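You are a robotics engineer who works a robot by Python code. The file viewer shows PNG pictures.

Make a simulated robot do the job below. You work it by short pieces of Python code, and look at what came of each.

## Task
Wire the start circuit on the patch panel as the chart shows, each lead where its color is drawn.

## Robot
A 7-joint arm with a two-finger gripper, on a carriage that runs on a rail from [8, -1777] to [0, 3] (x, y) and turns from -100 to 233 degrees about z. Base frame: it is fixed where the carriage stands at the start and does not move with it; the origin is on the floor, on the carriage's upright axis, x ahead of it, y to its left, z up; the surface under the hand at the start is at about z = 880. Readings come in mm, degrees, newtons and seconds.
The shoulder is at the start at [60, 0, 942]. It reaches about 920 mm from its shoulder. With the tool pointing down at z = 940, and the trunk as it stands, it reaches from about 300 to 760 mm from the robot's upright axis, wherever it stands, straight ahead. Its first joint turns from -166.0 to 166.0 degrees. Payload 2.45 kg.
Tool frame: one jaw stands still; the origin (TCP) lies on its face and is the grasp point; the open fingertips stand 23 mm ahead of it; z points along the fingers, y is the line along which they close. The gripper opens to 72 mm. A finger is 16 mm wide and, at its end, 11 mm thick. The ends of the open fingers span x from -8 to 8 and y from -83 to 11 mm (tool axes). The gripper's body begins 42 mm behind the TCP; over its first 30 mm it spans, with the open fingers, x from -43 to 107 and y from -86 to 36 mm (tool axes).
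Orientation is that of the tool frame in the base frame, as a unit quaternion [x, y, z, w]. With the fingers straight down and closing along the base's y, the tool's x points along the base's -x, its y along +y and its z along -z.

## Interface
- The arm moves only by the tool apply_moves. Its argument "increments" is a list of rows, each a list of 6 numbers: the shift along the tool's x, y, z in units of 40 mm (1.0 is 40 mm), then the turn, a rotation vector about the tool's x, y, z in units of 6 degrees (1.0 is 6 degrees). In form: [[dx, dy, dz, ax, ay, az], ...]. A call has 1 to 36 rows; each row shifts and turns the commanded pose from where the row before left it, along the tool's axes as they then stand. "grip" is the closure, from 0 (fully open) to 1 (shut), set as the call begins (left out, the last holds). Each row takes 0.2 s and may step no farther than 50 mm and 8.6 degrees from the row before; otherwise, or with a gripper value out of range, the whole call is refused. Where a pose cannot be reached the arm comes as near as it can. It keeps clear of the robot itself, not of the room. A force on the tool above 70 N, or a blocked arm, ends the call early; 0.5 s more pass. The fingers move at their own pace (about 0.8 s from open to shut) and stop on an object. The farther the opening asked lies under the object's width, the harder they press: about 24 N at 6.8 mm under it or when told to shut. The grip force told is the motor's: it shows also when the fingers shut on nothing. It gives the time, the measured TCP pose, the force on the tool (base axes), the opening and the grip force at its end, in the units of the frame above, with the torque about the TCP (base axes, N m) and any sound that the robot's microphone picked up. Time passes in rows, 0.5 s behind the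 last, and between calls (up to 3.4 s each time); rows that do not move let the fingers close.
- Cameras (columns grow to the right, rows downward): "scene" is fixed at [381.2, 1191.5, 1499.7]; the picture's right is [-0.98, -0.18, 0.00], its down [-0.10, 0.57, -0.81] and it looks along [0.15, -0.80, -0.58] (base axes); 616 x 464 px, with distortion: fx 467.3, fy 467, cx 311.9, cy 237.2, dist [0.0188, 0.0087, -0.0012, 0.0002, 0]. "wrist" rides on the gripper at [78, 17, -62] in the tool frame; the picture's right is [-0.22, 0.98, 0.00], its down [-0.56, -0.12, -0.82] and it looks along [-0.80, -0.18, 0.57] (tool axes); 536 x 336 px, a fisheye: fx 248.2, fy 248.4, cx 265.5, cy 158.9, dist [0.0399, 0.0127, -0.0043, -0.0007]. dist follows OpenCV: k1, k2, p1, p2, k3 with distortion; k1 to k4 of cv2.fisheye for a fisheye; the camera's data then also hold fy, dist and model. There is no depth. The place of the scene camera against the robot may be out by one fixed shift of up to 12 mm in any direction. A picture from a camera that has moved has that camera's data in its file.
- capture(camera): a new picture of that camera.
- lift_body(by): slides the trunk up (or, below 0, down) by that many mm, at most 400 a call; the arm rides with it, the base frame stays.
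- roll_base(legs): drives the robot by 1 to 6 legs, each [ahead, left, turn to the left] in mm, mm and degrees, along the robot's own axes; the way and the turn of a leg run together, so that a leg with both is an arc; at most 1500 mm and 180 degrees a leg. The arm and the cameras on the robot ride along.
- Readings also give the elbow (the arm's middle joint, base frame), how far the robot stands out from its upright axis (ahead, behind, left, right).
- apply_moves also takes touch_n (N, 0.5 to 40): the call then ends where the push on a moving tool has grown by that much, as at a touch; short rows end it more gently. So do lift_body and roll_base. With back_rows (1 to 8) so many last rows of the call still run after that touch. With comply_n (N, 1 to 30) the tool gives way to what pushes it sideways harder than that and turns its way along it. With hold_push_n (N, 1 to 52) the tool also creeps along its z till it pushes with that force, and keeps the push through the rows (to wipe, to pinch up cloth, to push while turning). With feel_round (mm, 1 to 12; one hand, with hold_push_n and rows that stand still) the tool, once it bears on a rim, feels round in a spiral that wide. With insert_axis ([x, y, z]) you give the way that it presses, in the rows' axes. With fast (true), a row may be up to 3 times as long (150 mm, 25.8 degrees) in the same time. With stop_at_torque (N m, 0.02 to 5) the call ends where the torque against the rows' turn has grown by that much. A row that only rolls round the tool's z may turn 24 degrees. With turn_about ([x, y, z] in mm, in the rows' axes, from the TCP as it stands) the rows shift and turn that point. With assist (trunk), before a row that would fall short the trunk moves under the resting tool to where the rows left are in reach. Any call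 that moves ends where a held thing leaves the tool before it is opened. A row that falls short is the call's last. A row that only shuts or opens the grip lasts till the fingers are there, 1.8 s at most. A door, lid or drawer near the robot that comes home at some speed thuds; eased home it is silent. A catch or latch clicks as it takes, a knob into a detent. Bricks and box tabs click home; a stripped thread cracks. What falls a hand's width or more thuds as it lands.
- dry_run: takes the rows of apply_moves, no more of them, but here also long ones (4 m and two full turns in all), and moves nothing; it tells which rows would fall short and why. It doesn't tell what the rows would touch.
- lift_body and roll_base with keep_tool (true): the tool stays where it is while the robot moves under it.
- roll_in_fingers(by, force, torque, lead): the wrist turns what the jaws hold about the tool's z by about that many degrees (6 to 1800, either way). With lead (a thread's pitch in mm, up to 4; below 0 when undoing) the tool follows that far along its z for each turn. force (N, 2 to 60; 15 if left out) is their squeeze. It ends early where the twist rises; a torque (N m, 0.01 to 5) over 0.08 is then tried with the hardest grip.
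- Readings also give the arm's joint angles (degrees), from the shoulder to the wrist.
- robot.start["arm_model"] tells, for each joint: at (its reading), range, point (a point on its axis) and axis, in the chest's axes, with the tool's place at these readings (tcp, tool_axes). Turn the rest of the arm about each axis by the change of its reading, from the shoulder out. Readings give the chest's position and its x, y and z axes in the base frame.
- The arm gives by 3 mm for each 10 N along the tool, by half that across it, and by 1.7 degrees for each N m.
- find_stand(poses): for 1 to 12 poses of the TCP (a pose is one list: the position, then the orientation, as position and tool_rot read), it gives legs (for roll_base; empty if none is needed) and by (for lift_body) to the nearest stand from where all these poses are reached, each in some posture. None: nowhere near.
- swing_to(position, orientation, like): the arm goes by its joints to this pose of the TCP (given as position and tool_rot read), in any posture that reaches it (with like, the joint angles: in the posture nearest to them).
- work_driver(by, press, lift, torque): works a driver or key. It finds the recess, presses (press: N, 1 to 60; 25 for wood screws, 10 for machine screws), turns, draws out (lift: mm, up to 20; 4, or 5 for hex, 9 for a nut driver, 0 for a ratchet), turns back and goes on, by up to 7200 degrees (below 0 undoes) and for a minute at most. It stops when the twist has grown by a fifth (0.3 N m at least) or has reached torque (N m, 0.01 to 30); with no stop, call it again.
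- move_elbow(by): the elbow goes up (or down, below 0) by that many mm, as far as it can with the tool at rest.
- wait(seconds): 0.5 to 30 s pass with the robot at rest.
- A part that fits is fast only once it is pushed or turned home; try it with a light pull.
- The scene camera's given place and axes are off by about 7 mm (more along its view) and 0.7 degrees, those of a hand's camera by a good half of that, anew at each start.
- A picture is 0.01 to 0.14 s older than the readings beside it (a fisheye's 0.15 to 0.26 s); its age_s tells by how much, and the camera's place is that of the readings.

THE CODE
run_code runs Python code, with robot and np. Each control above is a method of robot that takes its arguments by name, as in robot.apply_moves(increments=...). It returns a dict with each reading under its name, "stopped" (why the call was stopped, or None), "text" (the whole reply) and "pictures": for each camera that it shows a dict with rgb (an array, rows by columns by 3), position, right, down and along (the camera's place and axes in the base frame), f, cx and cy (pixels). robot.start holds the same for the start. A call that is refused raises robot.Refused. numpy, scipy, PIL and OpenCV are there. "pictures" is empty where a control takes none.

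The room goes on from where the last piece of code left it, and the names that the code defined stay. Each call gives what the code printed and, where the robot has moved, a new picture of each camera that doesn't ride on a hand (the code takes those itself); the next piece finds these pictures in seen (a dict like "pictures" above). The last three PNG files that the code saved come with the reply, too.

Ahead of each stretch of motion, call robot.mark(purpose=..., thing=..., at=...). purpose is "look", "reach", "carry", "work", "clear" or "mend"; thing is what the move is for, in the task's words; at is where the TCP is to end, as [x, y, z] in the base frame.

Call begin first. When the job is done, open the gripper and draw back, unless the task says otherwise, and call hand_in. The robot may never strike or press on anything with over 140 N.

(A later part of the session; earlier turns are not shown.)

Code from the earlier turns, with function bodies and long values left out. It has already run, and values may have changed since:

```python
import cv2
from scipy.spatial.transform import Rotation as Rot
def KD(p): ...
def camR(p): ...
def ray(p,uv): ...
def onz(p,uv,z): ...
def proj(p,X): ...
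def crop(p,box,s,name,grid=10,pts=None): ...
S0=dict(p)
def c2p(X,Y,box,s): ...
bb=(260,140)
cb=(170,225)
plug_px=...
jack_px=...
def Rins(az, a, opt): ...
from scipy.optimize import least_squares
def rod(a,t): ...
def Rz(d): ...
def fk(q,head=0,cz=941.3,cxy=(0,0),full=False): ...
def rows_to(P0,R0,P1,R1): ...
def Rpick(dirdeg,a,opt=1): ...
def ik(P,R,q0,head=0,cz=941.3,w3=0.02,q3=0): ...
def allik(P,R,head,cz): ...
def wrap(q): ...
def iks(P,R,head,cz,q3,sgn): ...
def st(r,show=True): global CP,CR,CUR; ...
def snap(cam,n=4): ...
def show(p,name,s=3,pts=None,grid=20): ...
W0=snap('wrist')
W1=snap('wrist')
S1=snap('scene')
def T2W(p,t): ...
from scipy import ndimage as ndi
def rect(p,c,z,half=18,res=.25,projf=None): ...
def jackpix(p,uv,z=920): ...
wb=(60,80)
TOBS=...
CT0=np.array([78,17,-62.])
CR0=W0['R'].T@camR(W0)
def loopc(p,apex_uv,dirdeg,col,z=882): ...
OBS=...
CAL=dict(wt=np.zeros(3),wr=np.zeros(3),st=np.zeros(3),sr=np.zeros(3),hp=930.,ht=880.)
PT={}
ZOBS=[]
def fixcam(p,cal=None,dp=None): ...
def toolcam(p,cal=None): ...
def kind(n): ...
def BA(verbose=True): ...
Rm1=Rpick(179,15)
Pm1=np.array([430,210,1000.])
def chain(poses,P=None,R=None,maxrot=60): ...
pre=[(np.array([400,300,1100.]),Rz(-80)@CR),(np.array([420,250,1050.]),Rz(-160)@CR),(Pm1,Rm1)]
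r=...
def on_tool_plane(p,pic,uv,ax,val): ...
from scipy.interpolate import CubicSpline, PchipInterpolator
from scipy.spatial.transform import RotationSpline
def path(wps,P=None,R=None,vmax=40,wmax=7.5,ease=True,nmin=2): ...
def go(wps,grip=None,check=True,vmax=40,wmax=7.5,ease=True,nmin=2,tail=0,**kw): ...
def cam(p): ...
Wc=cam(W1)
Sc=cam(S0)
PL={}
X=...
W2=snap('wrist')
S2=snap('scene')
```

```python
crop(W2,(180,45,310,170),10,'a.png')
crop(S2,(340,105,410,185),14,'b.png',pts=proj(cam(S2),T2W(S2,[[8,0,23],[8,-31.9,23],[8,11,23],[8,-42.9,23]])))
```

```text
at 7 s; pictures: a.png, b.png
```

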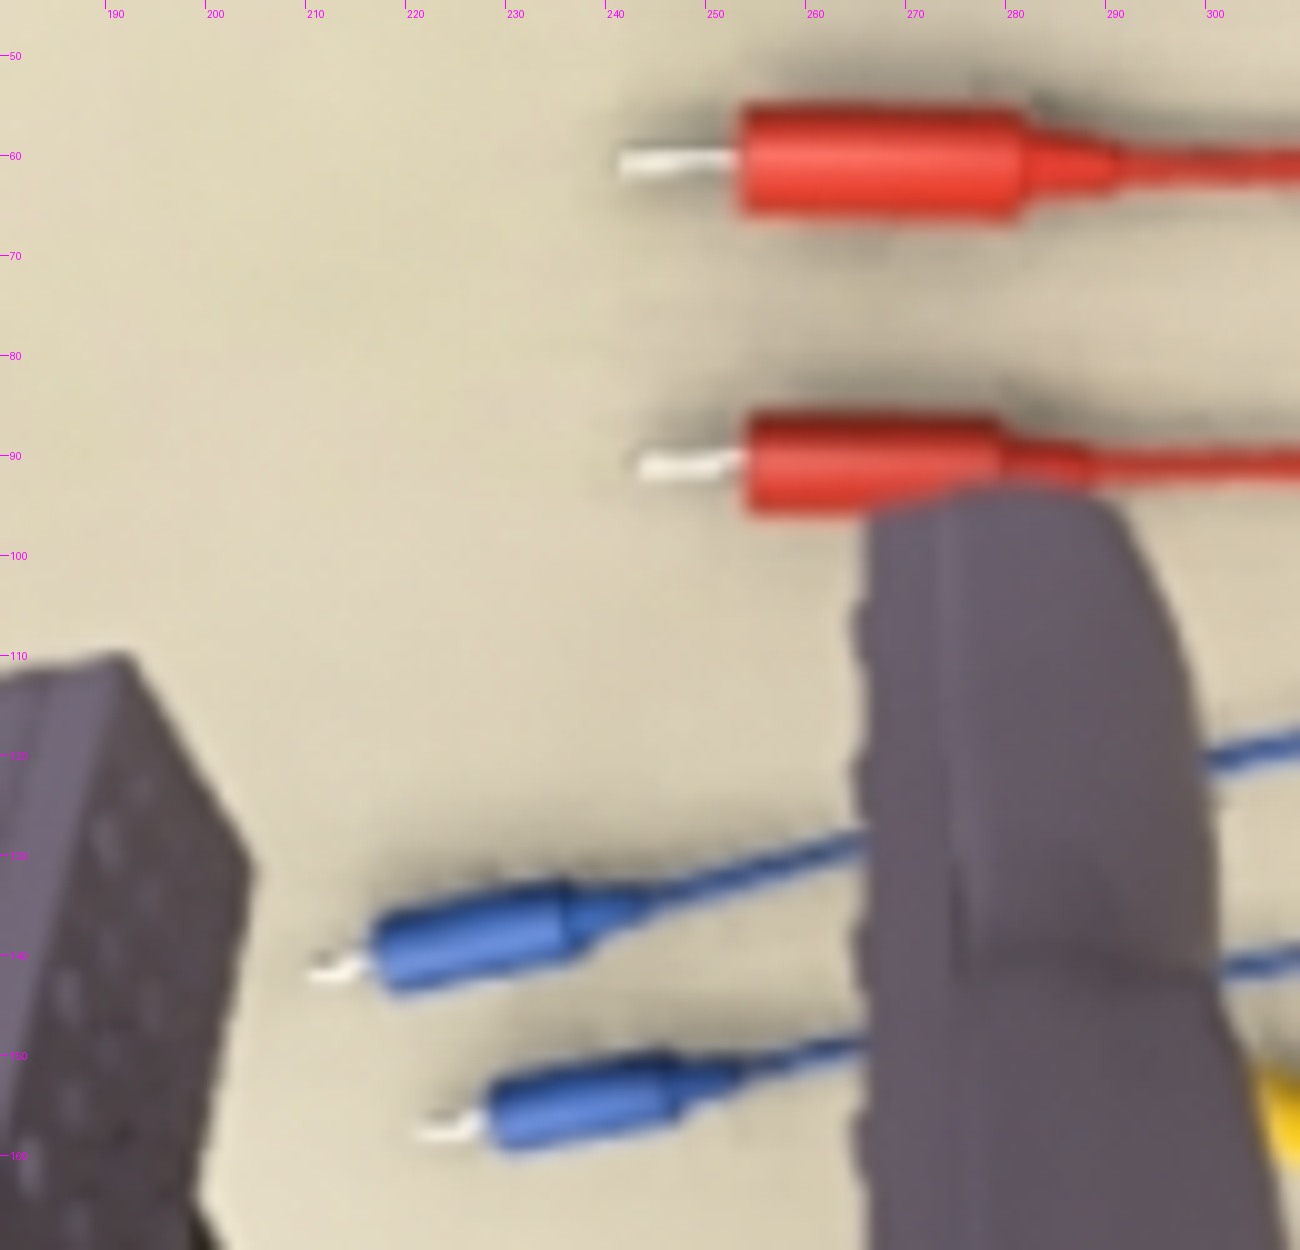

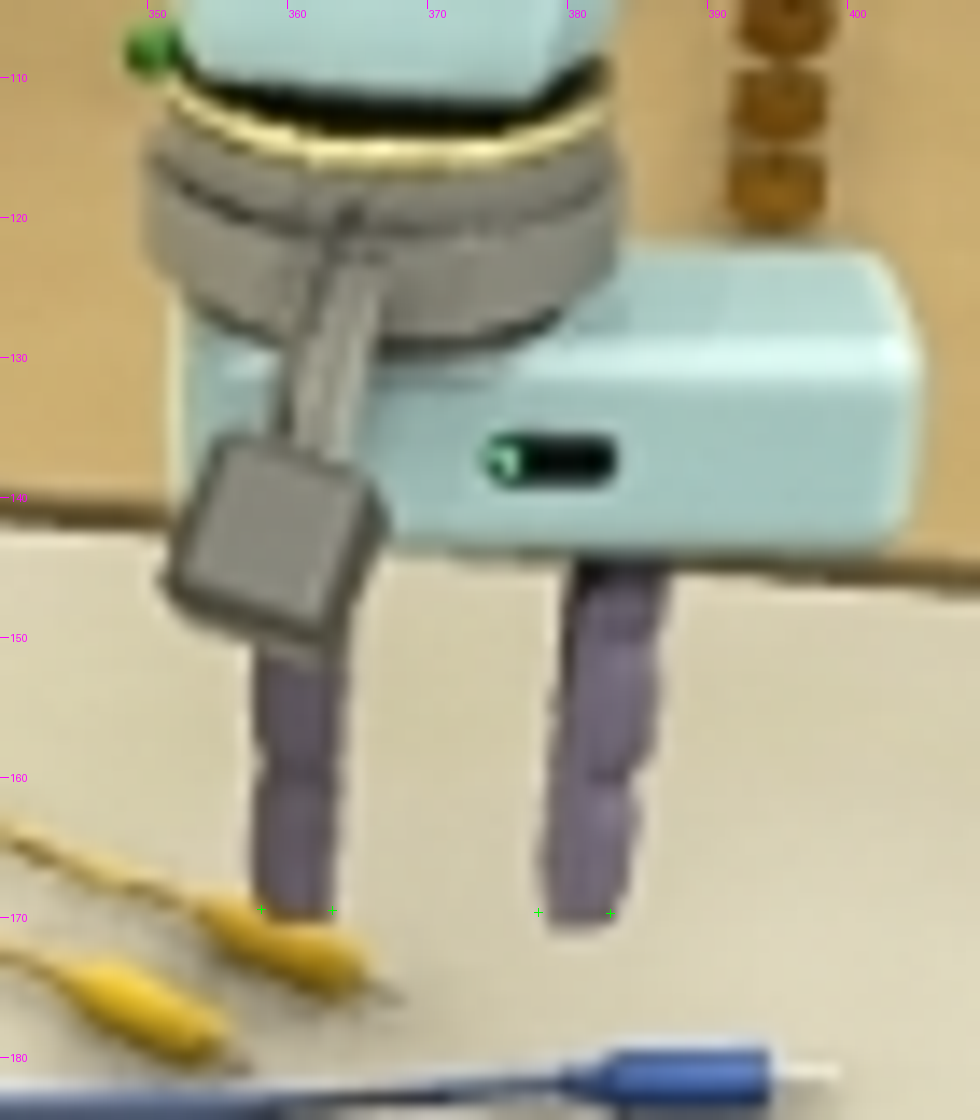

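```python
b2=(180,45)
for k,(r_,e_) in {'red_near':((741,160),(1118,168)),'red_far':((748,463),(1092,466)),'blu_near':((378,958),(648,905)),'blu_far':((492,1118),(742,1073))}.items():
    OBS+=[(W2,'p_'+k+'_root',c2p(*r_,b2,10),.3),(S0,'p_'+k+'_root',c2p(*plug_px[k][1],bb,10),.4),(W2,'p_'+k+'_end',c2p(*e_,b2,10),.4),(S0,'p_'+k+'_end',c2p(*plug_px[k][0],bb,10),.8)]
for col,dd,uv in [('blk',157,(1352,195)),('red',179,(1295,245)),('yel',147,(1125,568))]:
    u,c=loopc(cam(W2),c2p(*uv,(0,0),3),dd,col,z=CAL['ht']+1.8); print(col,c,PT['l_'+col]); OBS.append((W2,'l_'+col,u,.6))
TOBS+=[(W2,[8,-32.4,23],c2p(128,651,b2,10),.7),(W2,[-8,-32.4,23],c2p(260,868,b2,10),.7)]
TOBS+=[(S2,[8,.5,23],c2p(333,922,(340,105),14),.5),(S2,[8,-32.4,23],c2p(545,932,(340,105),14),.5)]
BA()
for k in ('24V','13','0V'): print(k,PT[k],np.hypot(*PT[k][:2]).round(1))
for k in ('red_near','red_far','blu_near','blu_far'):
    a,b=PT['p_'+k+'_root'],PT['p_'+k+'_end']; d=a-b; print(k,a,b,np.linalg.norm(d).round(1),np.degrees(np.arctan2(d[1],d[0])).round(1))
Wc=cam(W2); X=[onz(Wc,c2p(*q,b2,10),CAL['ht']+6) for q in [(618,161),(741,160),(1025,165),(1118,168)]]
print(np.linalg.norm(np.diff(X,axis=0),axis=1), 'dia',np.linalg.norm(X[1]-Wc['position'])*np.arccos(ray(Wc,c2p(880,103,b2,10))@ray(Wc,c2p(880,221,b2,10))))
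```

```text
blk [639.08 222.09 878.54] [640.39 228.18 878.54]
red [619.95 174.34 878.54] [620.97 180.75 878.54]
yel [ 619.25 -100.23  878.54] [621.09 -91.54 878.54]
cost 35.9 n 102 {'wt': array([-4.41, -1.75,  5.67]), 'wr': array([-0.06,  0.12, -0.07]), 'st': array([ 3.05, 12.39, -0.82]), 'sr': array([-0.33,  0.35, -0.28]), 'hp': np.float64(928.36), 'ht': np.float64(879.72)}
sd [0.45 0.5  0.5  0.1  0.11 0.16 2.82 3.63 2.26 0.1  0.11 0.16 1.03 1.07]
[('P_c1', 'scene', [-0.5, -1.4]), ('t_c1', 'scene', [0.5, 1.3]), ('[8, 0.5, 23]', 'wrist', [-1.5, -0.2]), ('[-8, -72.3, 23]', 'wrist', [1.1, 0.5]), ('[-8, 0.5, 23]', 'scene', [-1.0, 0.0]), ('[-8, -32.4, 23]', 'wrist', [1.0, 0.7])]
dp [[1.23, -0.98, 0.18, -0.04, -0.09, -0.43], [0.0, 0.18, 0.1, 0.04, -0.01, 0.03], [0.3, 0.51, -0.22, 0.08, -0.03, 0.1]]
24V [566.3  804.25 928.36] 983.6
13 [434.15 827.29 928.36] 934.3
0V [557.67 754.59 928.36] 938.3
red_near [412.86 216.47 885.72] [453.01 213.25 885.72] 40.3 175.4
red_far [409.47 174.5  885.72] [450.08 171.74 885.72] 40.7 176.1
blu_near [345.69  86.78 885.72] [387.13  95.7  885.72] 42.4 -167.8
blu_far [355.17  45.94 885.72] [396.3   55.29 885.72] 42.2 -167.2
[13.14 30.23  9.96] dia 12.707818670944379
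at 7 s; pictures: none, as the robot has not moved
```

```python
def grasp_pose(root,dirdeg,a,hg,zs,clear=1.5,tip=0.6):
    """root: xy of the pin root; zs: the surface under it"""
    R=Rpick(dirdeg,a); d=np.array([np.cos(np.radians(dirdeg)),np.sin(np.radians(dirdeg)),0])
    ar=np.radians(a); zg=23-(6-tip)/np.cos(ar)+8*np.tan(ar)
    G=np.r_[root[:2],zs+6]-d*hg
    return G-R@np.array([0,-6-clear,zg]),R,zg
Pg,Rg,zg=grasp_pose(PT['p_red_near_root'],176,15,28,880); print(Pg,zg)
Rmid=Rot.from_matrix([CR,Rg]).mean().as_matrix()
go([((CP+Pg)/2+[0,-10,5],Rmid),(Pg+[0,0,24],Rg)])
W3=snap('wrist'); S3=snap('scene')
pts=proj(cam(W3),[PT[k] for k in PT if k.startswith('p_red') or k.startswith('p_bl')])
show(W3,'a.png',pts=pts)
```

```text
[445.31 206.69 904.89] 19.553102165234534
stopped None | P [444.1 205.4 929.5] F [0.0, -0.4, -0.7] M [-0.02, -0.03, 0.01] w 31.9 0.0 
 q [-5.1, 38.3, -58.5, 105.4, 9.7, 86.9, 144.5] base [-1.2, 3.1, 53.7] chest [-0.1, 0.1, 941.3] t 10.6
 rows 15 err [-1.21 -1.29  0.61] [-0.23 -0.16 -0.36]
at 11 s; pictures: scene, a.png
```

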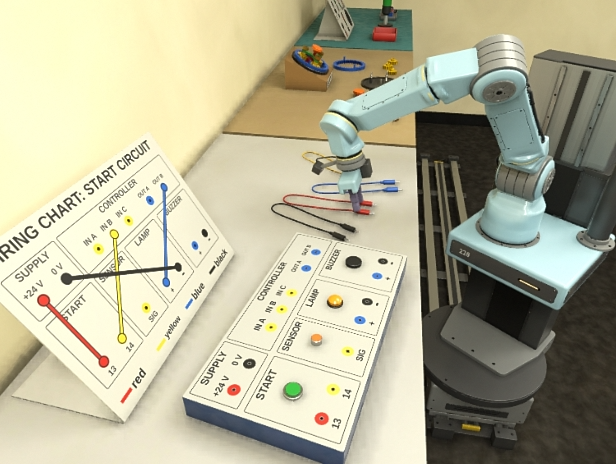

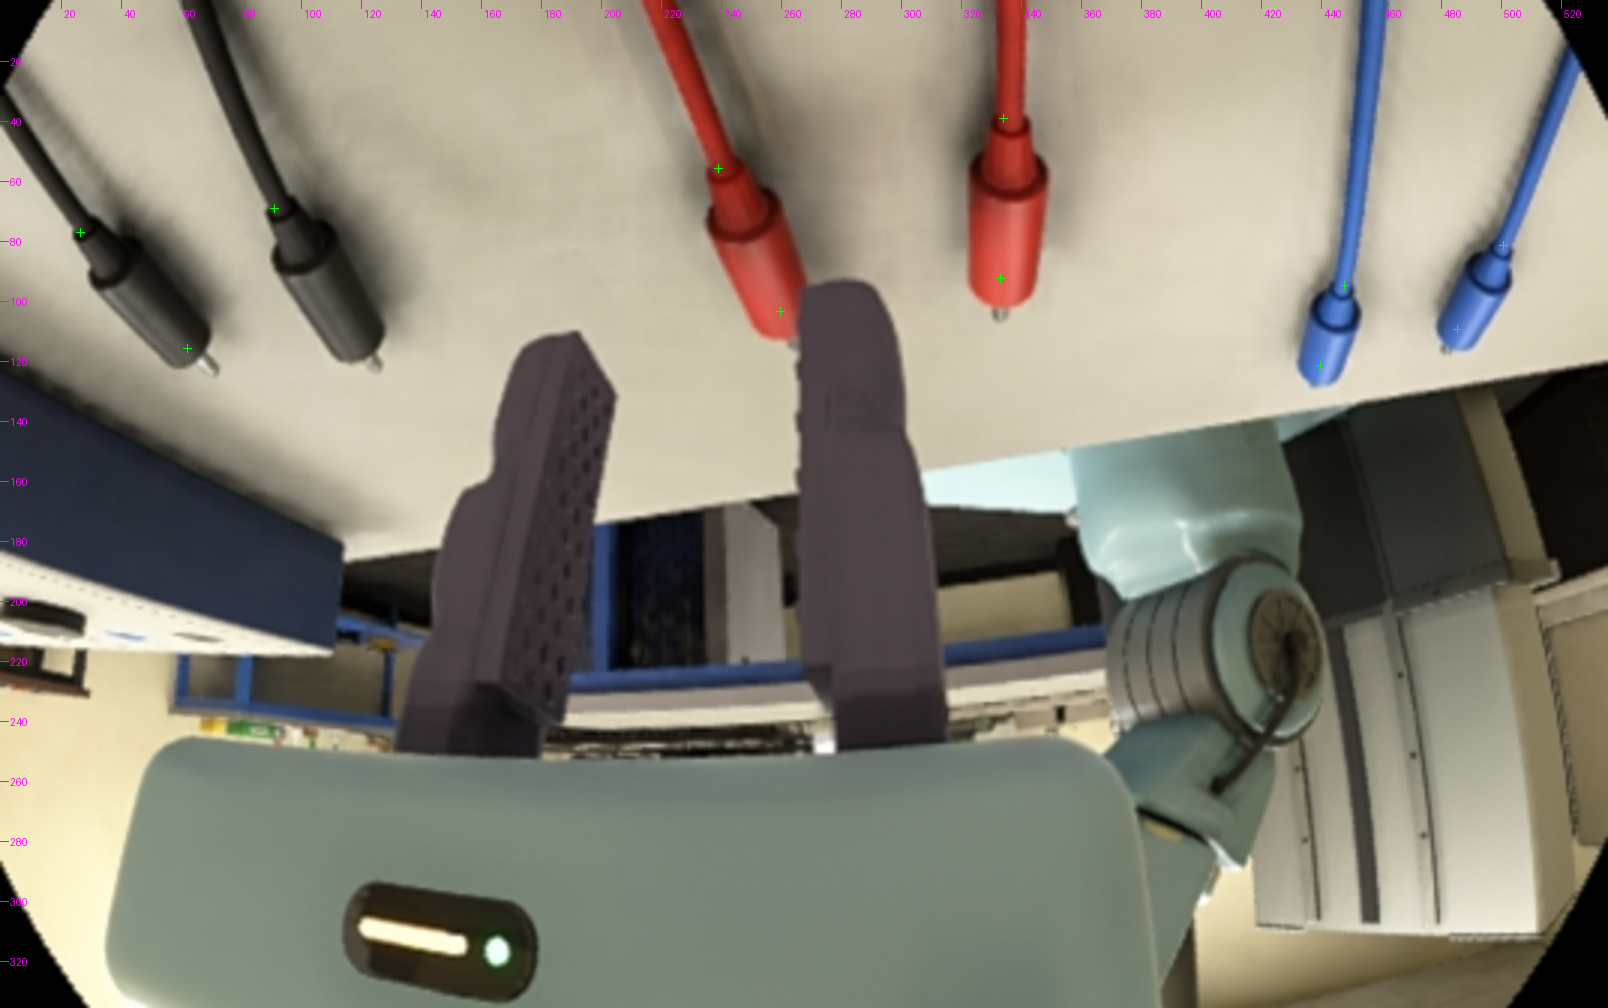

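```python
PR=6.0; PLEN=30.; PIN=13.
def perp(d):
    a=np.cross(d,[0,0,1.]) if abs(d[2])<.9 else np.cross(d,[1.,0,0]); a/=np.linalg.norm(a); return a,np.cross(d,a)
def circ(c,d,r,n=48):
    a,b=perp(d); t=np.linspace(0,2*np.pi,n,endpoint=False); return c+r*(np.outer(np.cos(t),a)+np.outer(np.sin(t),b))
def hull(p,root,d,r=None,s0=0,s1=None,r1=None):
    r=r or PR; s1=PLEN if s1 is None else s1
    X=np.vstack([circ(root-d*s0,d,r),circ(root-d*s1,d,r1 or r)]); return cv2.convexHull(proj(p,X).astype(np.float32)).reshape(-1,2)
def sdist(h,pts):
    h=h.astype(float); a=h; b=np.roll(h,-1,0); e=b-a; L=np.linalg.norm(e,axis=1); ok=L>1e-4; a,e,L=a[ok],e[ok],L[ok]
    n=np.c_[e[:,1],-e[:,0]]/L[:,None]; n*=np.sign(((a-h.mean(0))*n).sum(1))[:,None]
    return ((pts[:,None]-a[None])*n[None]).sum(2).max(1)
def feat(rgb,col):
    v=rgb.astype(np.float32); s=v.sum(2)+30
    return {'red':(v[...,0]-v[...,1])/s*400,'blu':(v[...,2]-v[...,0])/s*400,'yel':((v[...,0]+v[...,1])/2-v[...,2])/s*400,'blk':-60*np.log(s)}[col]
def fingermask(p,grow=2.5):
    m=np.zeros(p['rgb'].shape[:2],np.uint8); c=toolcam(p); w=p['w']
    for y0,y1 in ((0,13),(-w-13,-w)):
        for z0 in range(-45,23,4):
            X=[[x,y,z] for x in (-8,8) for y in (y0,y1) for z in (z0,z0+4)]
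            cv2.fillConvexPoly(m,cv2.convexHull(proj(c,X).round().astype(np.int32)),1)
    return ndi.distance_transform_edt(m==0)<=grow
def edges(p,h,col,rng=3,excl=None,thr=6):
    F=feat(p['rgb'],col); hh=np.vstack([h,h[:1]]).astype(float); s=np.r_[0,np.cumsum(np.linalg.norm(np.diff(hh,axis=0),axis=1))]
    t=np.arange(0,s[-1],1.); f=lambda t:np.c_[np.interp(t%s[-1],s,hh[:,0]),np.interp(t%s[-1],s,hh[:,1])]
    c=f(t); tg=f(t+.7)-f(t-.7); n=np.c_[tg[:,1],-tg[:,0]]; n/=np.linalg.norm(n,axis=1)[:,None]; n*=np.sign(((c-h.mean(0))*n).sum(1))[:,None]
    o=np.arange(-rng,rng+.01,.25); uv=(c[:,None]+o[None,:,None]*n[:,None])
    V=ndi.map_coordinates(F,[uv[...,1],uv[...,0]],order=3,mode='nearest'); G=-np.gradient(V,.25,axis=1); j=G.argmax(1); g=G.max(1)
    e=c+o[j][:,None]*n; ok=(j>0)&(j<len(o)-1)&(g>max(thr,.35*np.percentile(g,80)))
    H_,W_=F.shape; ok&=(e[:,0]>1)&(e[:,1]>1)&(e[:,0]<W_-2)&(e[:,1]<H_-2)
    if excl is not None: ok&=~excl[np.clip(e[:,1].round().astype(int),0,H_-1),np.clip(e[:,0].round().astype(int),0,W_-1)]
    return e[ok]
def fitplug(views,model,x0,col,prior=None,rngs=(5,3,2,1.5)):
    """views: [(camera, exclusion mask)], model: x -> root, d"""
    x=np.array(x0,float); x0=x.copy(); r=PR
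    for rng in rngs:
        E=[edges(p,hull(p,*model(x),r=r),col,rng if p['cam']=='wrist' else max(1.5,rng/2),ex) for p,ex in views]
        def f(y):
            out=[sdist(hull(p,*model(x+y[:-1]*1.),r=r+y[-1]),e)/.4 for (p,ex),e in zip(views,E) if len(e)]+[[(r+y[-1]-PR)/.1]]
            if prior is not None: out.append((x+y[:-1]-x0)/np.array(prior))
            return np.concatenate(out)
        s=least_squares(lambda y:f(y-1),np.ones(len(x)+1),loss='cauchy',f_scale=1.5,diff_step=.03); x=x+s.x[:-1]-1; r+=s.x[-1]-1
    sd=np.sqrt(np.diag(np.linalg.pinv(s.jac.T@s.jac)))
    print('fit',x,'r',round(r,2),'sd',sd,'n',[len(e) for e in E],'rms px',round(float(np.median(np.abs(s.fun)))*.4*1.48,2)); return x,E
def drawplug(p,root,d,name,E=None,s=10,pad=30,extra=None):
    from PIL import ImageDraw
    h=hull(p,root,d); c=h.mean(0); m=int(np.ptp(h,axis=0).max()/2+pad); box=(int(c[0])-m,int(c[1])-m,int(c[0])+m,int(c[1])+m); s=max(3,min(16,1000//(2*m)))
    im=crop(p,box,s,None); D=ImageDraw.Draw(im); T=lambda q:[tuple(v) for v in (np.array(q)-box[:2]+.5)*s]
    for q in (h,hull(p,root,d,4.2,30,40,2.7),hull(p,root,d,2,-PIN,0)): D.line(T(np.vstack([q,q[:1]])),fill=(0,255,0))
    if extra is not None:
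        for X in extra: q=proj(p,X); D.line(T(np.vstack([q,q[:1]])),fill=(0,255,255))
    if E is not None:
        for u,v in T(E): D.ellipse([u-1.5,v-1.5,u+1.5,v+1.5],fill=(255,0,255))
    if name: im.save(name)
    return im
def lying(zs): return lambda x:(np.array([x[0],x[1],zs+6]),np.array([np.cos(np.radians(x[2])),np.sin(np.radians(x[2])),0]))
mdl=lying(879.8)
for Wp in (W2,W3):
    x,E=fitplug([(cam(Wp),fingermask(Wp))],mdl,[412.9,216.5,176],'red')
drawplug(cam(W3),*mdl(x),'a.png',E[0])
x2,E2=fitplug([(cam(W3),fingermask(W3))],mdl,[409.5,174.5,176],'red')
print('cam pos in tool',CR.T@(W3['position']-CP))
p_,R_=fk(CUR['joint angles'],53.7,941.3); print(p_-CP)
```

```text
fit [413.26 216.5  175.53] r 5.58 sd [0.17 0.14 0.49 0.06] n [71] rms px 0.04
fit [412.18 216.24 174.68] r 5.9 sd [0.13 0.07 0.21 0.03] n [95] rms px 0.37
fit [408.59 174.22 175.02] r 5.9 sd [0.09 0.05 0.16 0.02] n [125] rms px 0.37
cam pos in tool [ 78.14  16.65 -61.68]
[-0.41  2.12 -0.78]
at 11 s; pictures: a.png
```

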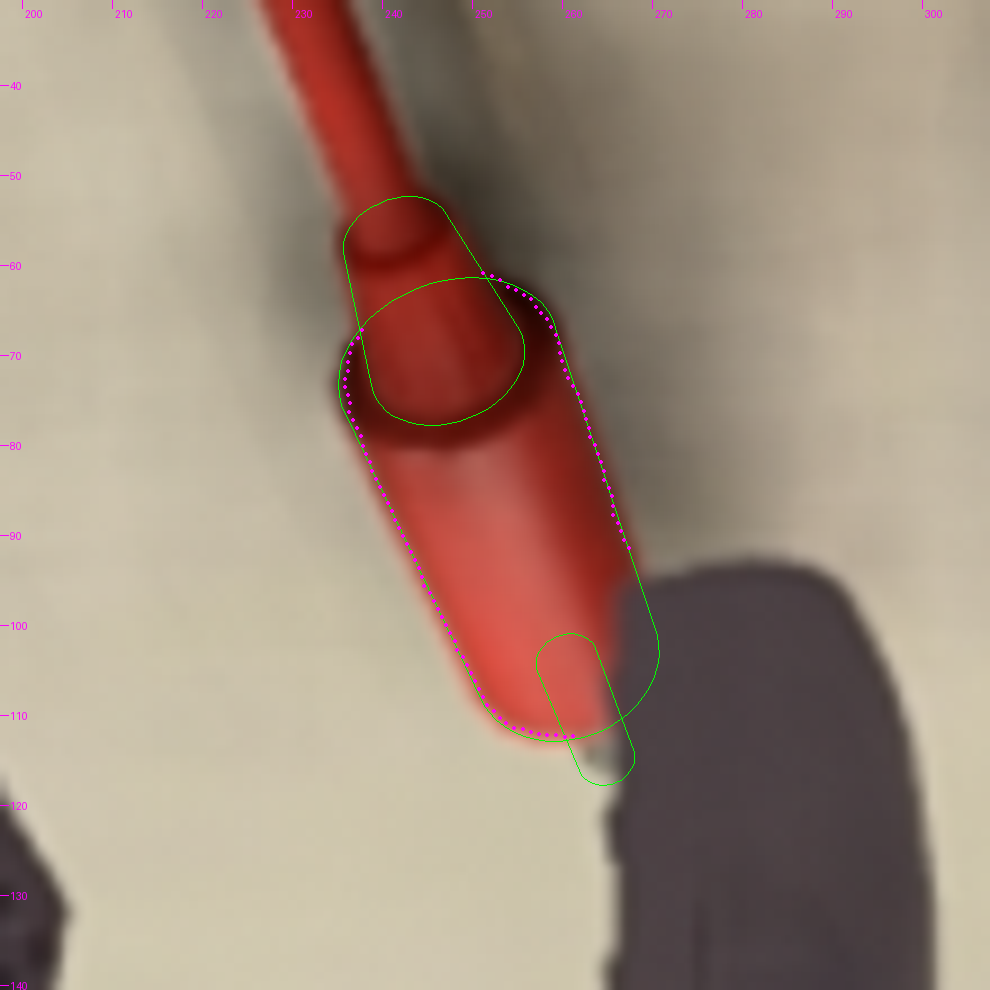

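```python
def wrow(dw,R=None): 
    R=CR if R is None else R
    return [float(v) for v in R.T@np.array(dw,float)/40]+[0.,0.,0.]
def descend(Pg,Rg,above=2.5,beyond=2.5,step=.7,touch=2.5,back=.6):
    rows,_=path([(Pg+[0,0,above],Rg)],vmax=8,wmax=2,ease=False,nmin=3)
    rows+=[wrow([0,0,-step],Rg)]*int(np.ceil((above+beyond)/step))
    r=st(robot.apply_moves(increments=rows,touch_n=touch)); print(r['text'].split('time_s')[0],' rel',CP-Pg); return r
Pg,Rg,zg=grasp_pose([412.4,216.3],175,15,28,880)
descend(Pg,Rg)
W4=snap('wrist'); show(W4,'a.png')
```

```text
stopped stopped in row 8: the force on the tool changed by as much as was asked; the commanded pose now lies on the row's line, as far along as the tool got | P [444.9 206.6 903.7] F [0.1, 0.3, 0.5] M [0.02, 0.02, -0.03] w 31.9 0.1 
 q [-4.1, 40.6, -57.4, 106.9, 13.6, 84.0, 143.6] base [-1.2, 3.1, 53.7] chest [-0.1, 0.1, 941.3] t 13.0
  rel [ 0.22  0.65 -1.19]
at 13 s; pictures: scene, a.png
```

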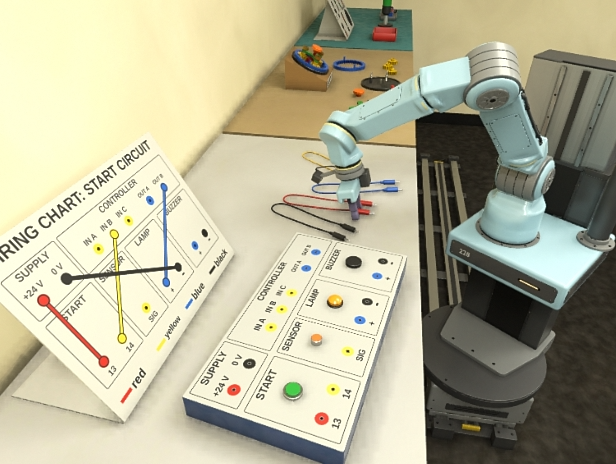

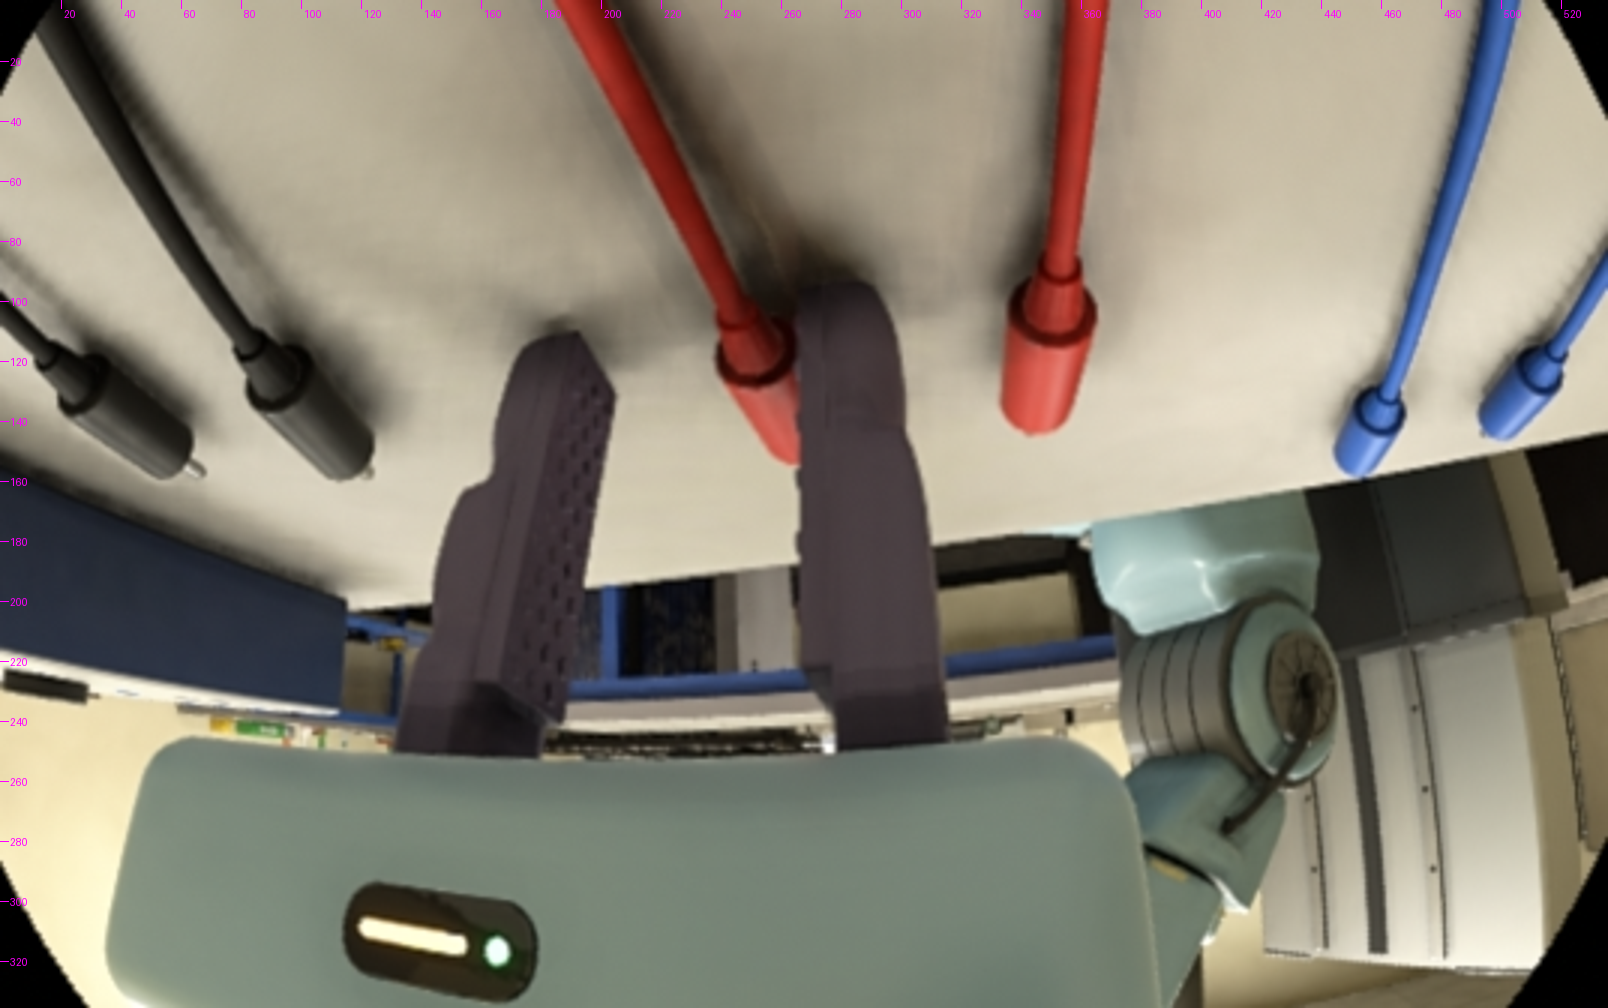

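```python
ZOBS.append(('ht',879.5,.6))
st(robot.apply_moves(increments=[wrow([0,0,.5]),[0.]*6,[0.]*6],grip=1.0))
W5=snap('wrist')
def inhand(x):
    # x: pad x and z where the root is, pitch, y
    a=np.radians(x[2]); d=np.array([-np.cos(a),0,np.sin(a)]); return np.array([x[0],x[3],x[1]]),d
def hand0(a,hg,zg): 
    ar=np.radians(a); return [-hg*np.cos(ar),zg+hg*np.sin(ar),a,-5.7]
x,E=fitplug([(toolcam(W5),fingermask(W5,1.5))],inhand,hand0(15,28,19.6),'red',prior=[1,1,2,.5]); print(hand0(15,28,19.6))
drawplug(toolcam(W5),*inhand(x),'a.png',E[0])
```

```text
stopped None | P [444.6 207.5 904.8] F [0.7, -0.4, 0.5] M [0.03, 0.02, -0.02] w 11.4 23.9 
 q [-4.3, 40.6, -57.5, 107.1, 13.6, 83.9, 143.7] base [-1.2, 3.1, 53.7] chest [-0.1, 0.1, 941.3] t 14.1
fit [-27.01  26.17  15.09  -5.9 ] r 6.07 sd [0.72 0.67 0.63 0.26 0.1 ] n [37] rms px 0.3
[np.float64(-27.04592313609391), np.float64(26.846933262870582), 15, -5.7]
at 14 s; pictures: scene, a.png
```

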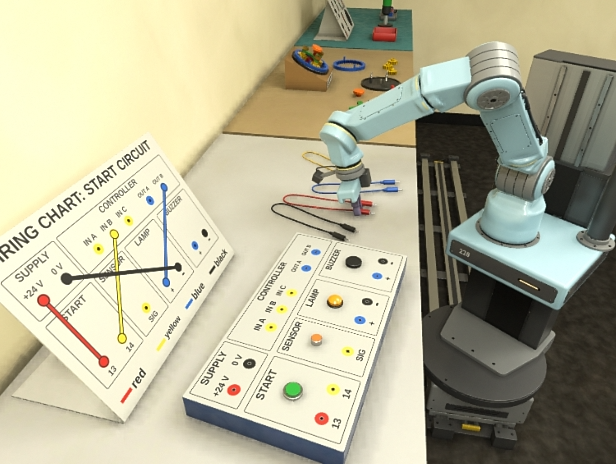

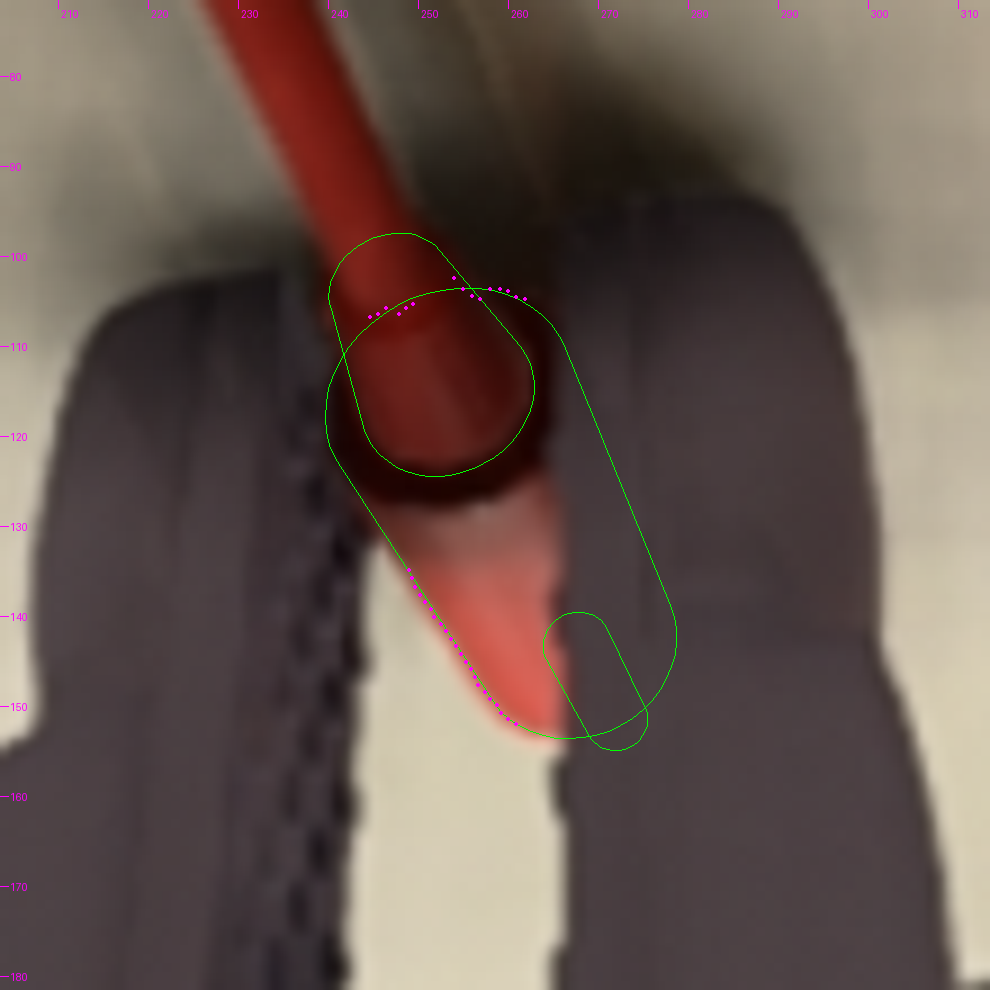

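```python
robot.mark(purpose='carry',thing='red lead',at=[555,780,962])
st(robot.lift_body(by=70))
go([(np.array([455,198,1150.]),Rins(3,85,1)),(np.array([445,195,1360.]),Rins(20,52,1))],vmax=26,wmax=5)
W6=snap('wrist',1); S6=snap('scene',1); show(W6,'a.png',2); crop(S6,(240,0,500,260),4,'b.png')
```

```text
stopped None | P [443.7 206.7 974.8] F [1.2, 0.8, -0.2] M [0.01, -0.01, 0.0] w 11.4 24.1 
 q [-4.2, 40.6, -57.5, 107.0, 13.6, 84.0, 143.6] base [-1.2, 3.1, 53.7] chest [-0.3, -1.5, 1011.0] t 15.5
stopped None | P [ 444.9  197.  1360.8] F [-0.8, 0.5, -0.4] M [-0.01, -0.01, -0.02] w 11.4 24.2 
 q [-67.4, 12.4, -117.4, 86.0, 0.6, 74.2, 142.4] base [-1.2, 3.1, 53.7] chest [-0.7, 0.4, 1012.9] t 19.4
 rows 17 err [-0.1  2.   0.8] [-0.28  0.05 -0.12]
at 20 s; pictures: scene, a.png, b.png
```

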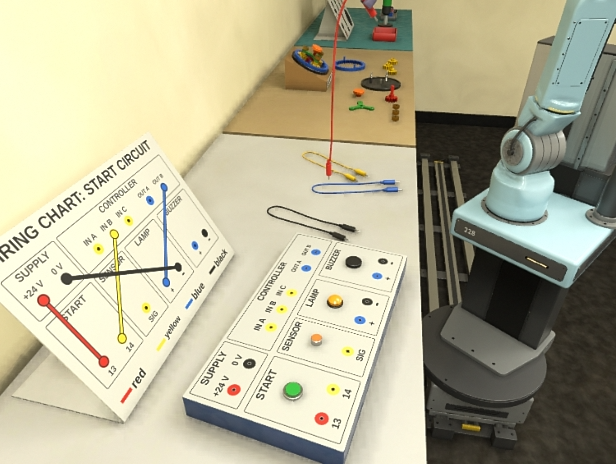

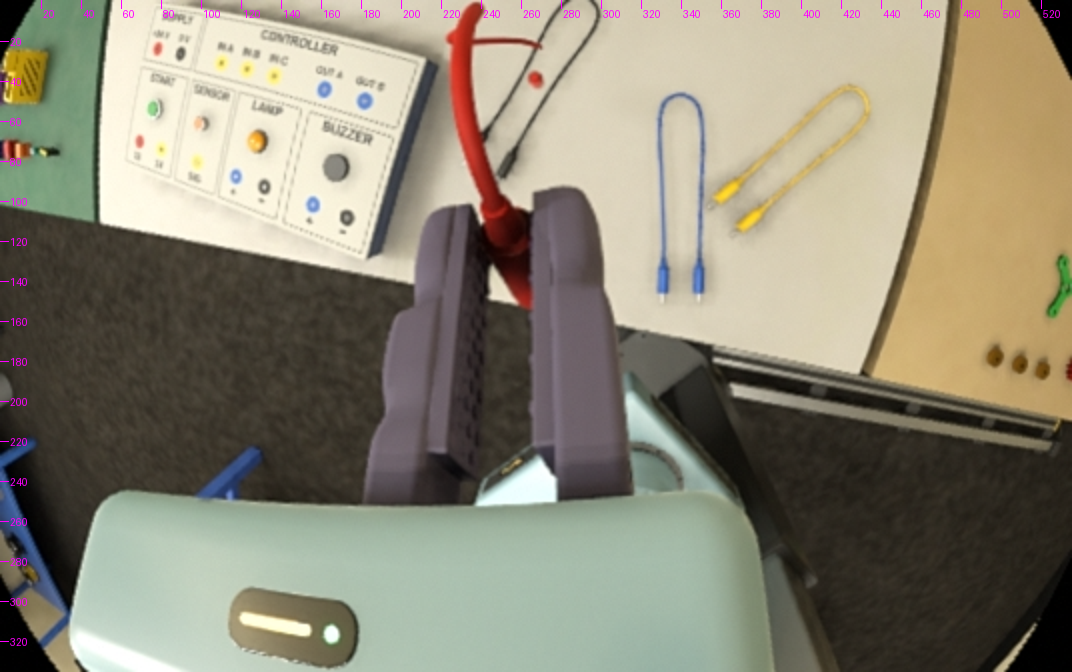

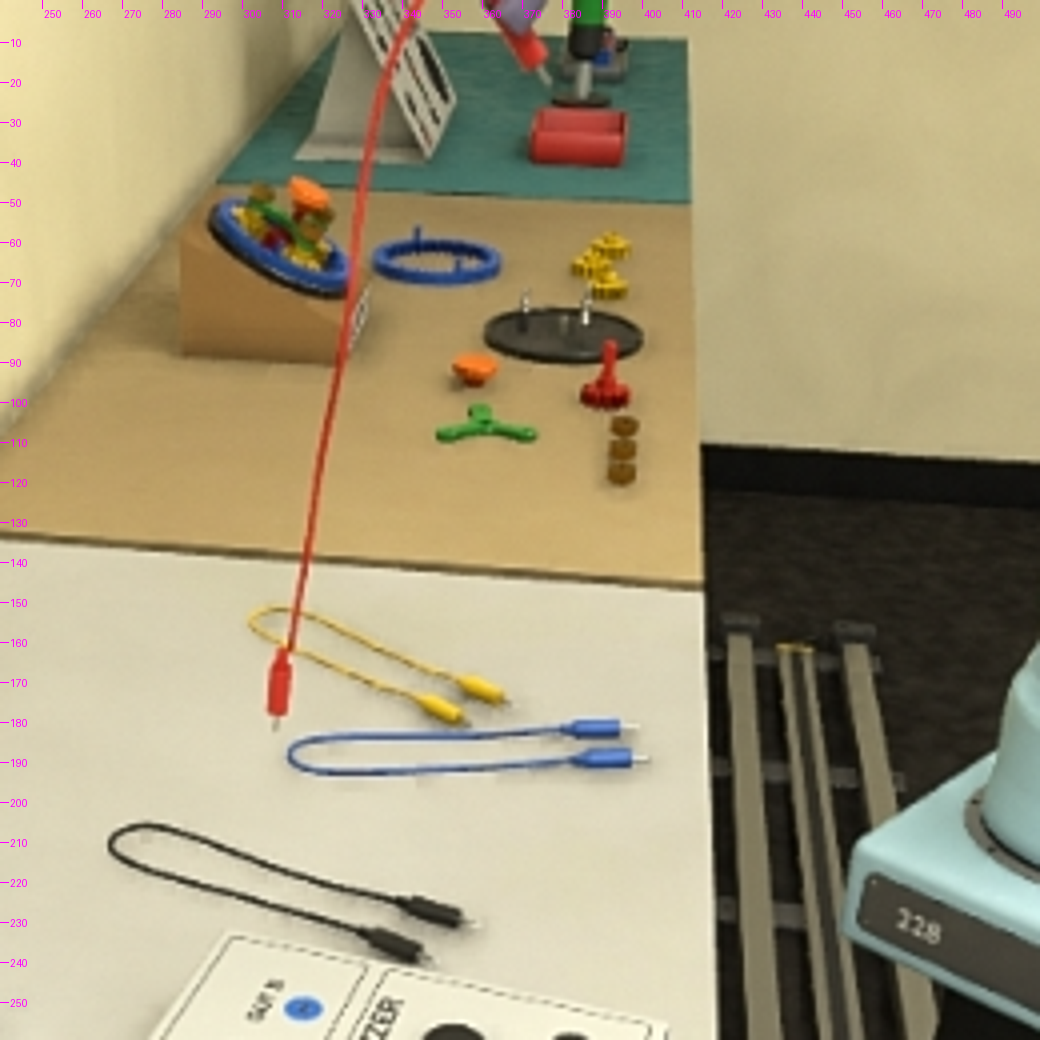

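```python
def redblob(p,box):
    x0,y0,x1,y1=box; F=feat(p['rgb'],'red')[y0:y1,x0:x1]; m=ndi.binary_opening(F>70,np.ones((3,3))); lab,n=ndi.label(m)
    return [np.array(ndi.center_of_mass(lab==i+1))[::-1]+[x0,y0] for i in range(n)]
def tri(views):
    A=np.zeros((3,3));b=np.zeros(3)
    for p,uv in views:
        v=ray(p,uv); M=np.eye(3)-np.outer(v,v); A+=M; b+=M@p['position']
    return np.linalg.solve(A,b)
for i in range(6):
    r=robot.capture(camera='scene'); print(r['text'][:80].replace('\n',' '),r['taken'],redblob(r['pictures']['scene'],(280,145,380,200)))
W6=snap('wrist',1); S6=snap('scene',1); show(W6,'a.png',2); crop(S6,(240,0,500,260),4,'b.png')
```

```text
taken  [array([335.03, 172.07])]
taken  [array([334.79, 172.93])]
taken  [array([334.41, 172.08])]
taken  [array([334.  , 172.83])]
taken  [array([333.94, 173.16])]
taken  [array([333.94, 173.16])]
at 24 s; pictures: a.png, b.png
```

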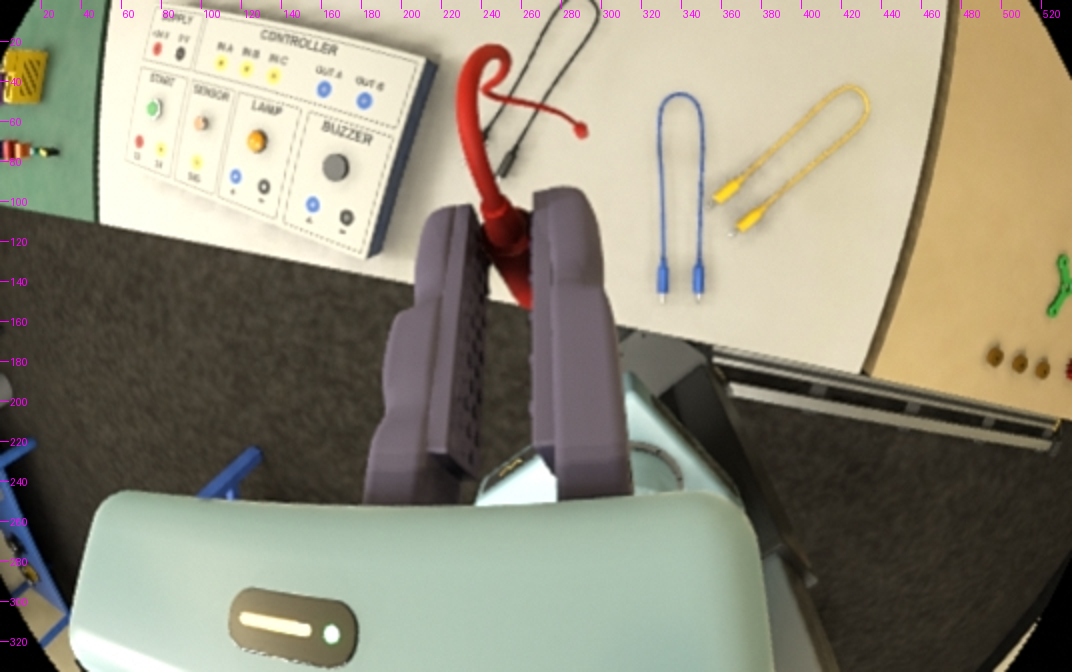

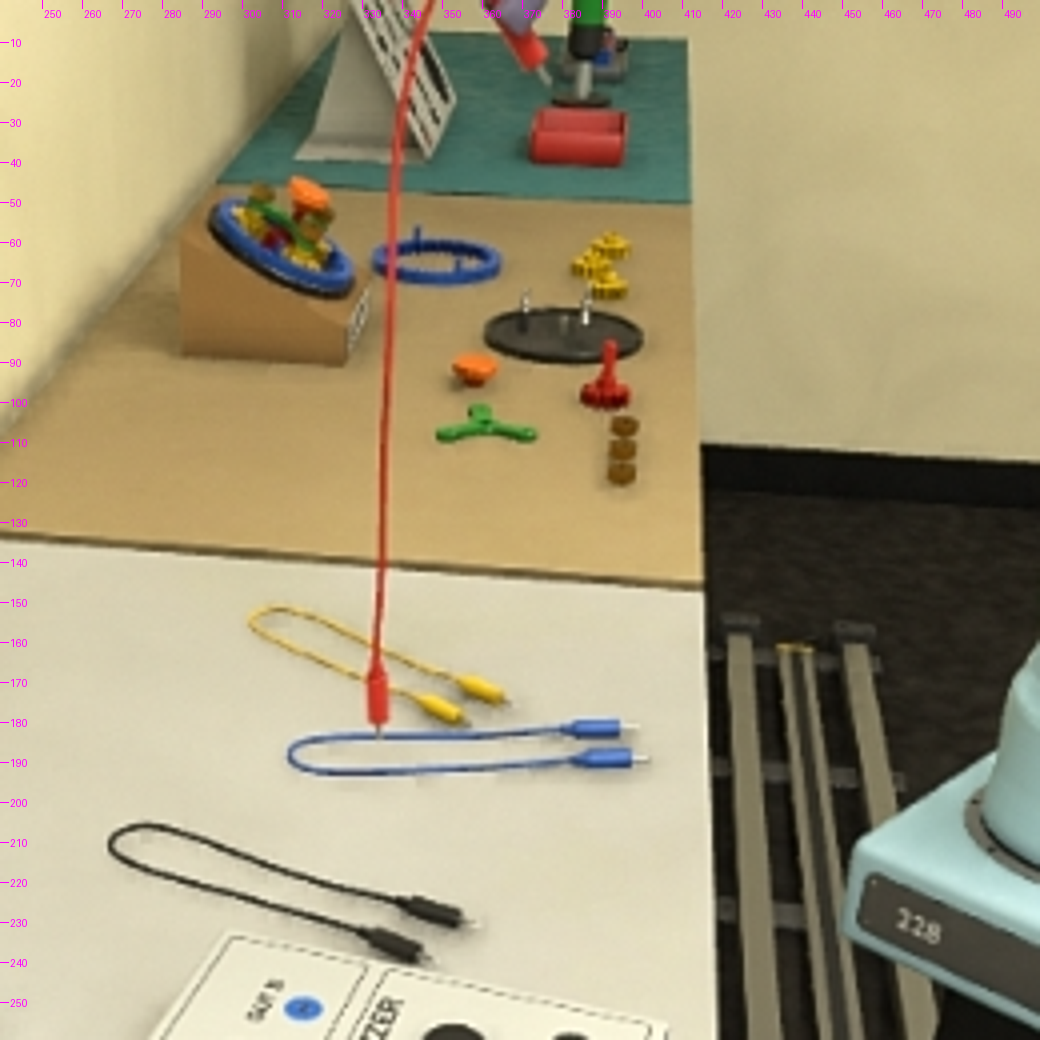

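```python
Xh=tri([(cam(S6),(333.9,173.2)),(cam(W6),(290.3,64.8))]); print('hanging body centre',Xh,Xh-CP)
def addjacks(p,keys,sig=.2):
    c=cam(p)
    for k in keys:
        u0=proj(c,PT[k])[0]; uv,d=jackpix(c,u0,CAL['hp']); print(k,(uv-u0).round(1),round(d,1),end='; ')
        if 18<d<20.3: OBS.append((p,k,uv,sig))
    print()
addjacks(W6,list(jack_px))
for k,q in {'red_near':(412.2,216.2)}.items(): pass
for k,q in {'p_red_near_end':(722,170),'p_red_far_end':(1010,126),'p_blu_near_end':(1343,290),'p_blu_far_end':(1502,247),'p_blkend':(86,229),'p_blkend2':(281,208)}.items(): OBS.append((W3,k,c2p(*q,(0,0),3),1.))
for k,q in {'p_blu_near_root':(663.5,293),'p_blu_far_root':(699,292.5)}.items(): OBS.append((W6,k,c2p(*q,(0,0),2),.5))
BA()
for k in ('24V','13','0V'): print(k,PT[k],np.hypot(*PT[k][:2]).round(1))
crop(S6,(355,0,390,30),24,'a.png',pts=proj(cam(S6),T2W(S6,[inhand(x)[0],inhand(x)[0]+13*inhand(x)[1]])))
```

```text
hanging body centre [502.7  210.64 980.73] [  57.8    13.64 -380.07]
24V [ 1.3 -0.5] 18.6; 0V [ 1.3 -0.4] 18.6; INA [ 1.3 -0.4] 19.2; INB [ 1.1 -0.3] 19.4; INC [ 0.9 -0.2] 19.2; OUTA [ 0.9 -0.1] 18.9; OUTB [0.9 0.1] 18.9; 13 [ 1.1 -0.8] 18.8; 14 [ 1.  -0.8] 19.4; SIG [ 0.9 -0.7] 19.4; L+ [ 0.7 -0.6] 18.4; L- [ 0.6 -0.6] 18.8; B+ [ 0.6 -0.5] 18.8; B- [ 0.5 -0.3] 18.5; 
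cost 42.3 n 147 {'wt': array([-4.46, -1.56,  5.53]), 'wr': array([ 0.02,  0.19, -0.04]), 'st': array([ 5.07,  9.87, -2.56]), 'sr': array([-0.35,  0.32, -0.43]), 'hp': np.float64(928.65), 'ht': np.float64(879.68)}
sd [0.39 0.4  0.4  0.08 0.08 0.13 2.33 2.63 1.71 0.09 0.1  0.13 0.69 0.44]
[('P_c1', 'scene', [-0.5, -1.5]), ('t_c1', 'scene', [0.5, 1.4]), ('[8, 0.5, 23]', 'wrist', [-1.6, -0.2]), ('[-8, -72.3, 23]', 'wrist', [1.2, 0.4]), ('[-8, -32.4, 23]', 'wrist', [1.0, 0.7])]
dp [[1.64, -0.61, 0.08, 0.01, -0.04, -0.58], [-0.02, 0.18, 0.11, 0.05, -0.01, 0.02], [0.19, 0.2, -0.16, 0.04, -0.03, 0.06], [-0.16, -0.17, 0.24, 0.06, 0.0, 0.07], [0.38, 0.11, -0.02, 0.02, -0.02, 0.02]]
24V [567.05 802.3  928.65] 982.5
13 [435.41 825.71 928.65] 933.5
0V [558.31 752.8  928.65] 937.2
at 24 s; pictures: a.png
```

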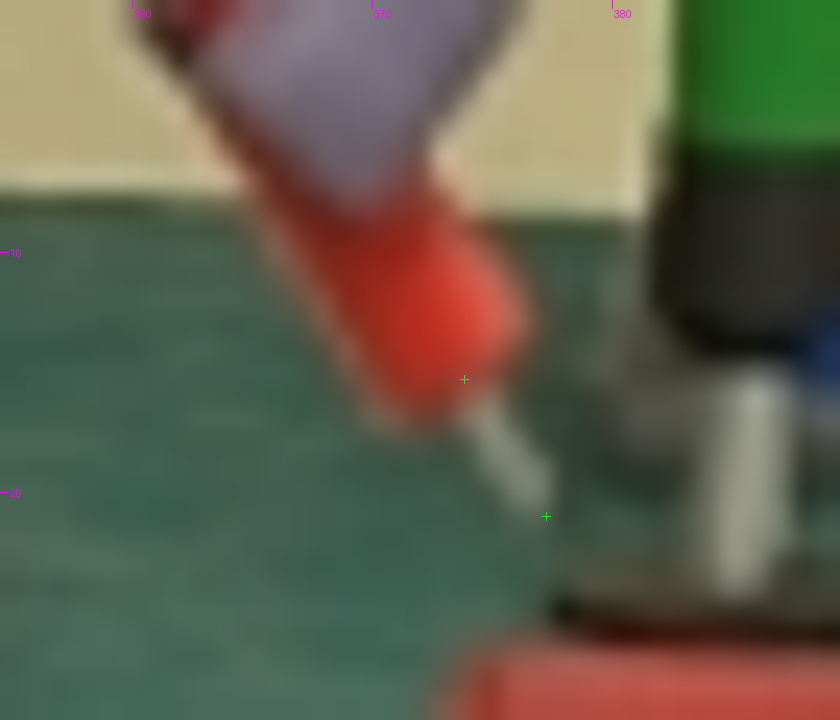

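```python
HP=CAL['hp']
def ins_pose(jack,az,hand,h,flat=0.):
    """pose with the held plug upright, its pin's root h above the jack"""
    root,d=inhand(hand); R=Rins(az,hand[2]-flat,1)
    return np.r_[jack[:2],HP+h]-R@root,R
HAND=np.array([-27.0,26.5,15,-5.8])
Pi,Ri=ins_pose(PT['24V'],53,HAND,0); print(Pi)
back=np.array([np.cos(np.radians(53)),np.sin(np.radians(53)),0])
wA=[(np.array([438,330,1368.]),Rins(30,47,1)),(np.array([436,418,1352.]),Rins(37,43,1)),(np.array([446,460,1322.]),Rins(41,39,1)),(np.array([470,545,1280.]),Rins(45,34,1))]
wB=[(np.array([505,655,1185.]),Rins(50,26,1)),(Pi-back*60+[0,0,110],Rins(53,19,1)),(Pi-back*38+[0,0,40],Ri)]
print(robot.dry_run(increments=chain(wA+wB+[(Pi+[0,0,15],Ri),(Pi,Ri)]))['text'])
go(wA,vmax=17,wmax=4)
W7=snap('wrist',1); S7=snap('scene',1); show(W7,'a.png',2); crop(S7,(200,0,480,330),4,'b.png')
```

```text
[560.48 783.94 961.59]
every row is in reach
stopped None | P [ 470.9  543.8 1279.6] F [0.1, -0.3, -1.4] M [-0.01, 0.02, 0.02] w 11.4 23.6 
 q [-32.0, 30.9, -60.8, 74.4, 38.8, 42.8, 140.4] base [-1.2, 3.1, 53.7] chest [0.9, -0.2, 1011.8] t 29.6
 rows 24 err [ 0.9 -1.2 -0.4] [-0.16 -0.08 -0.09]
at 30 s; pictures: scene, a.png, b.png
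```

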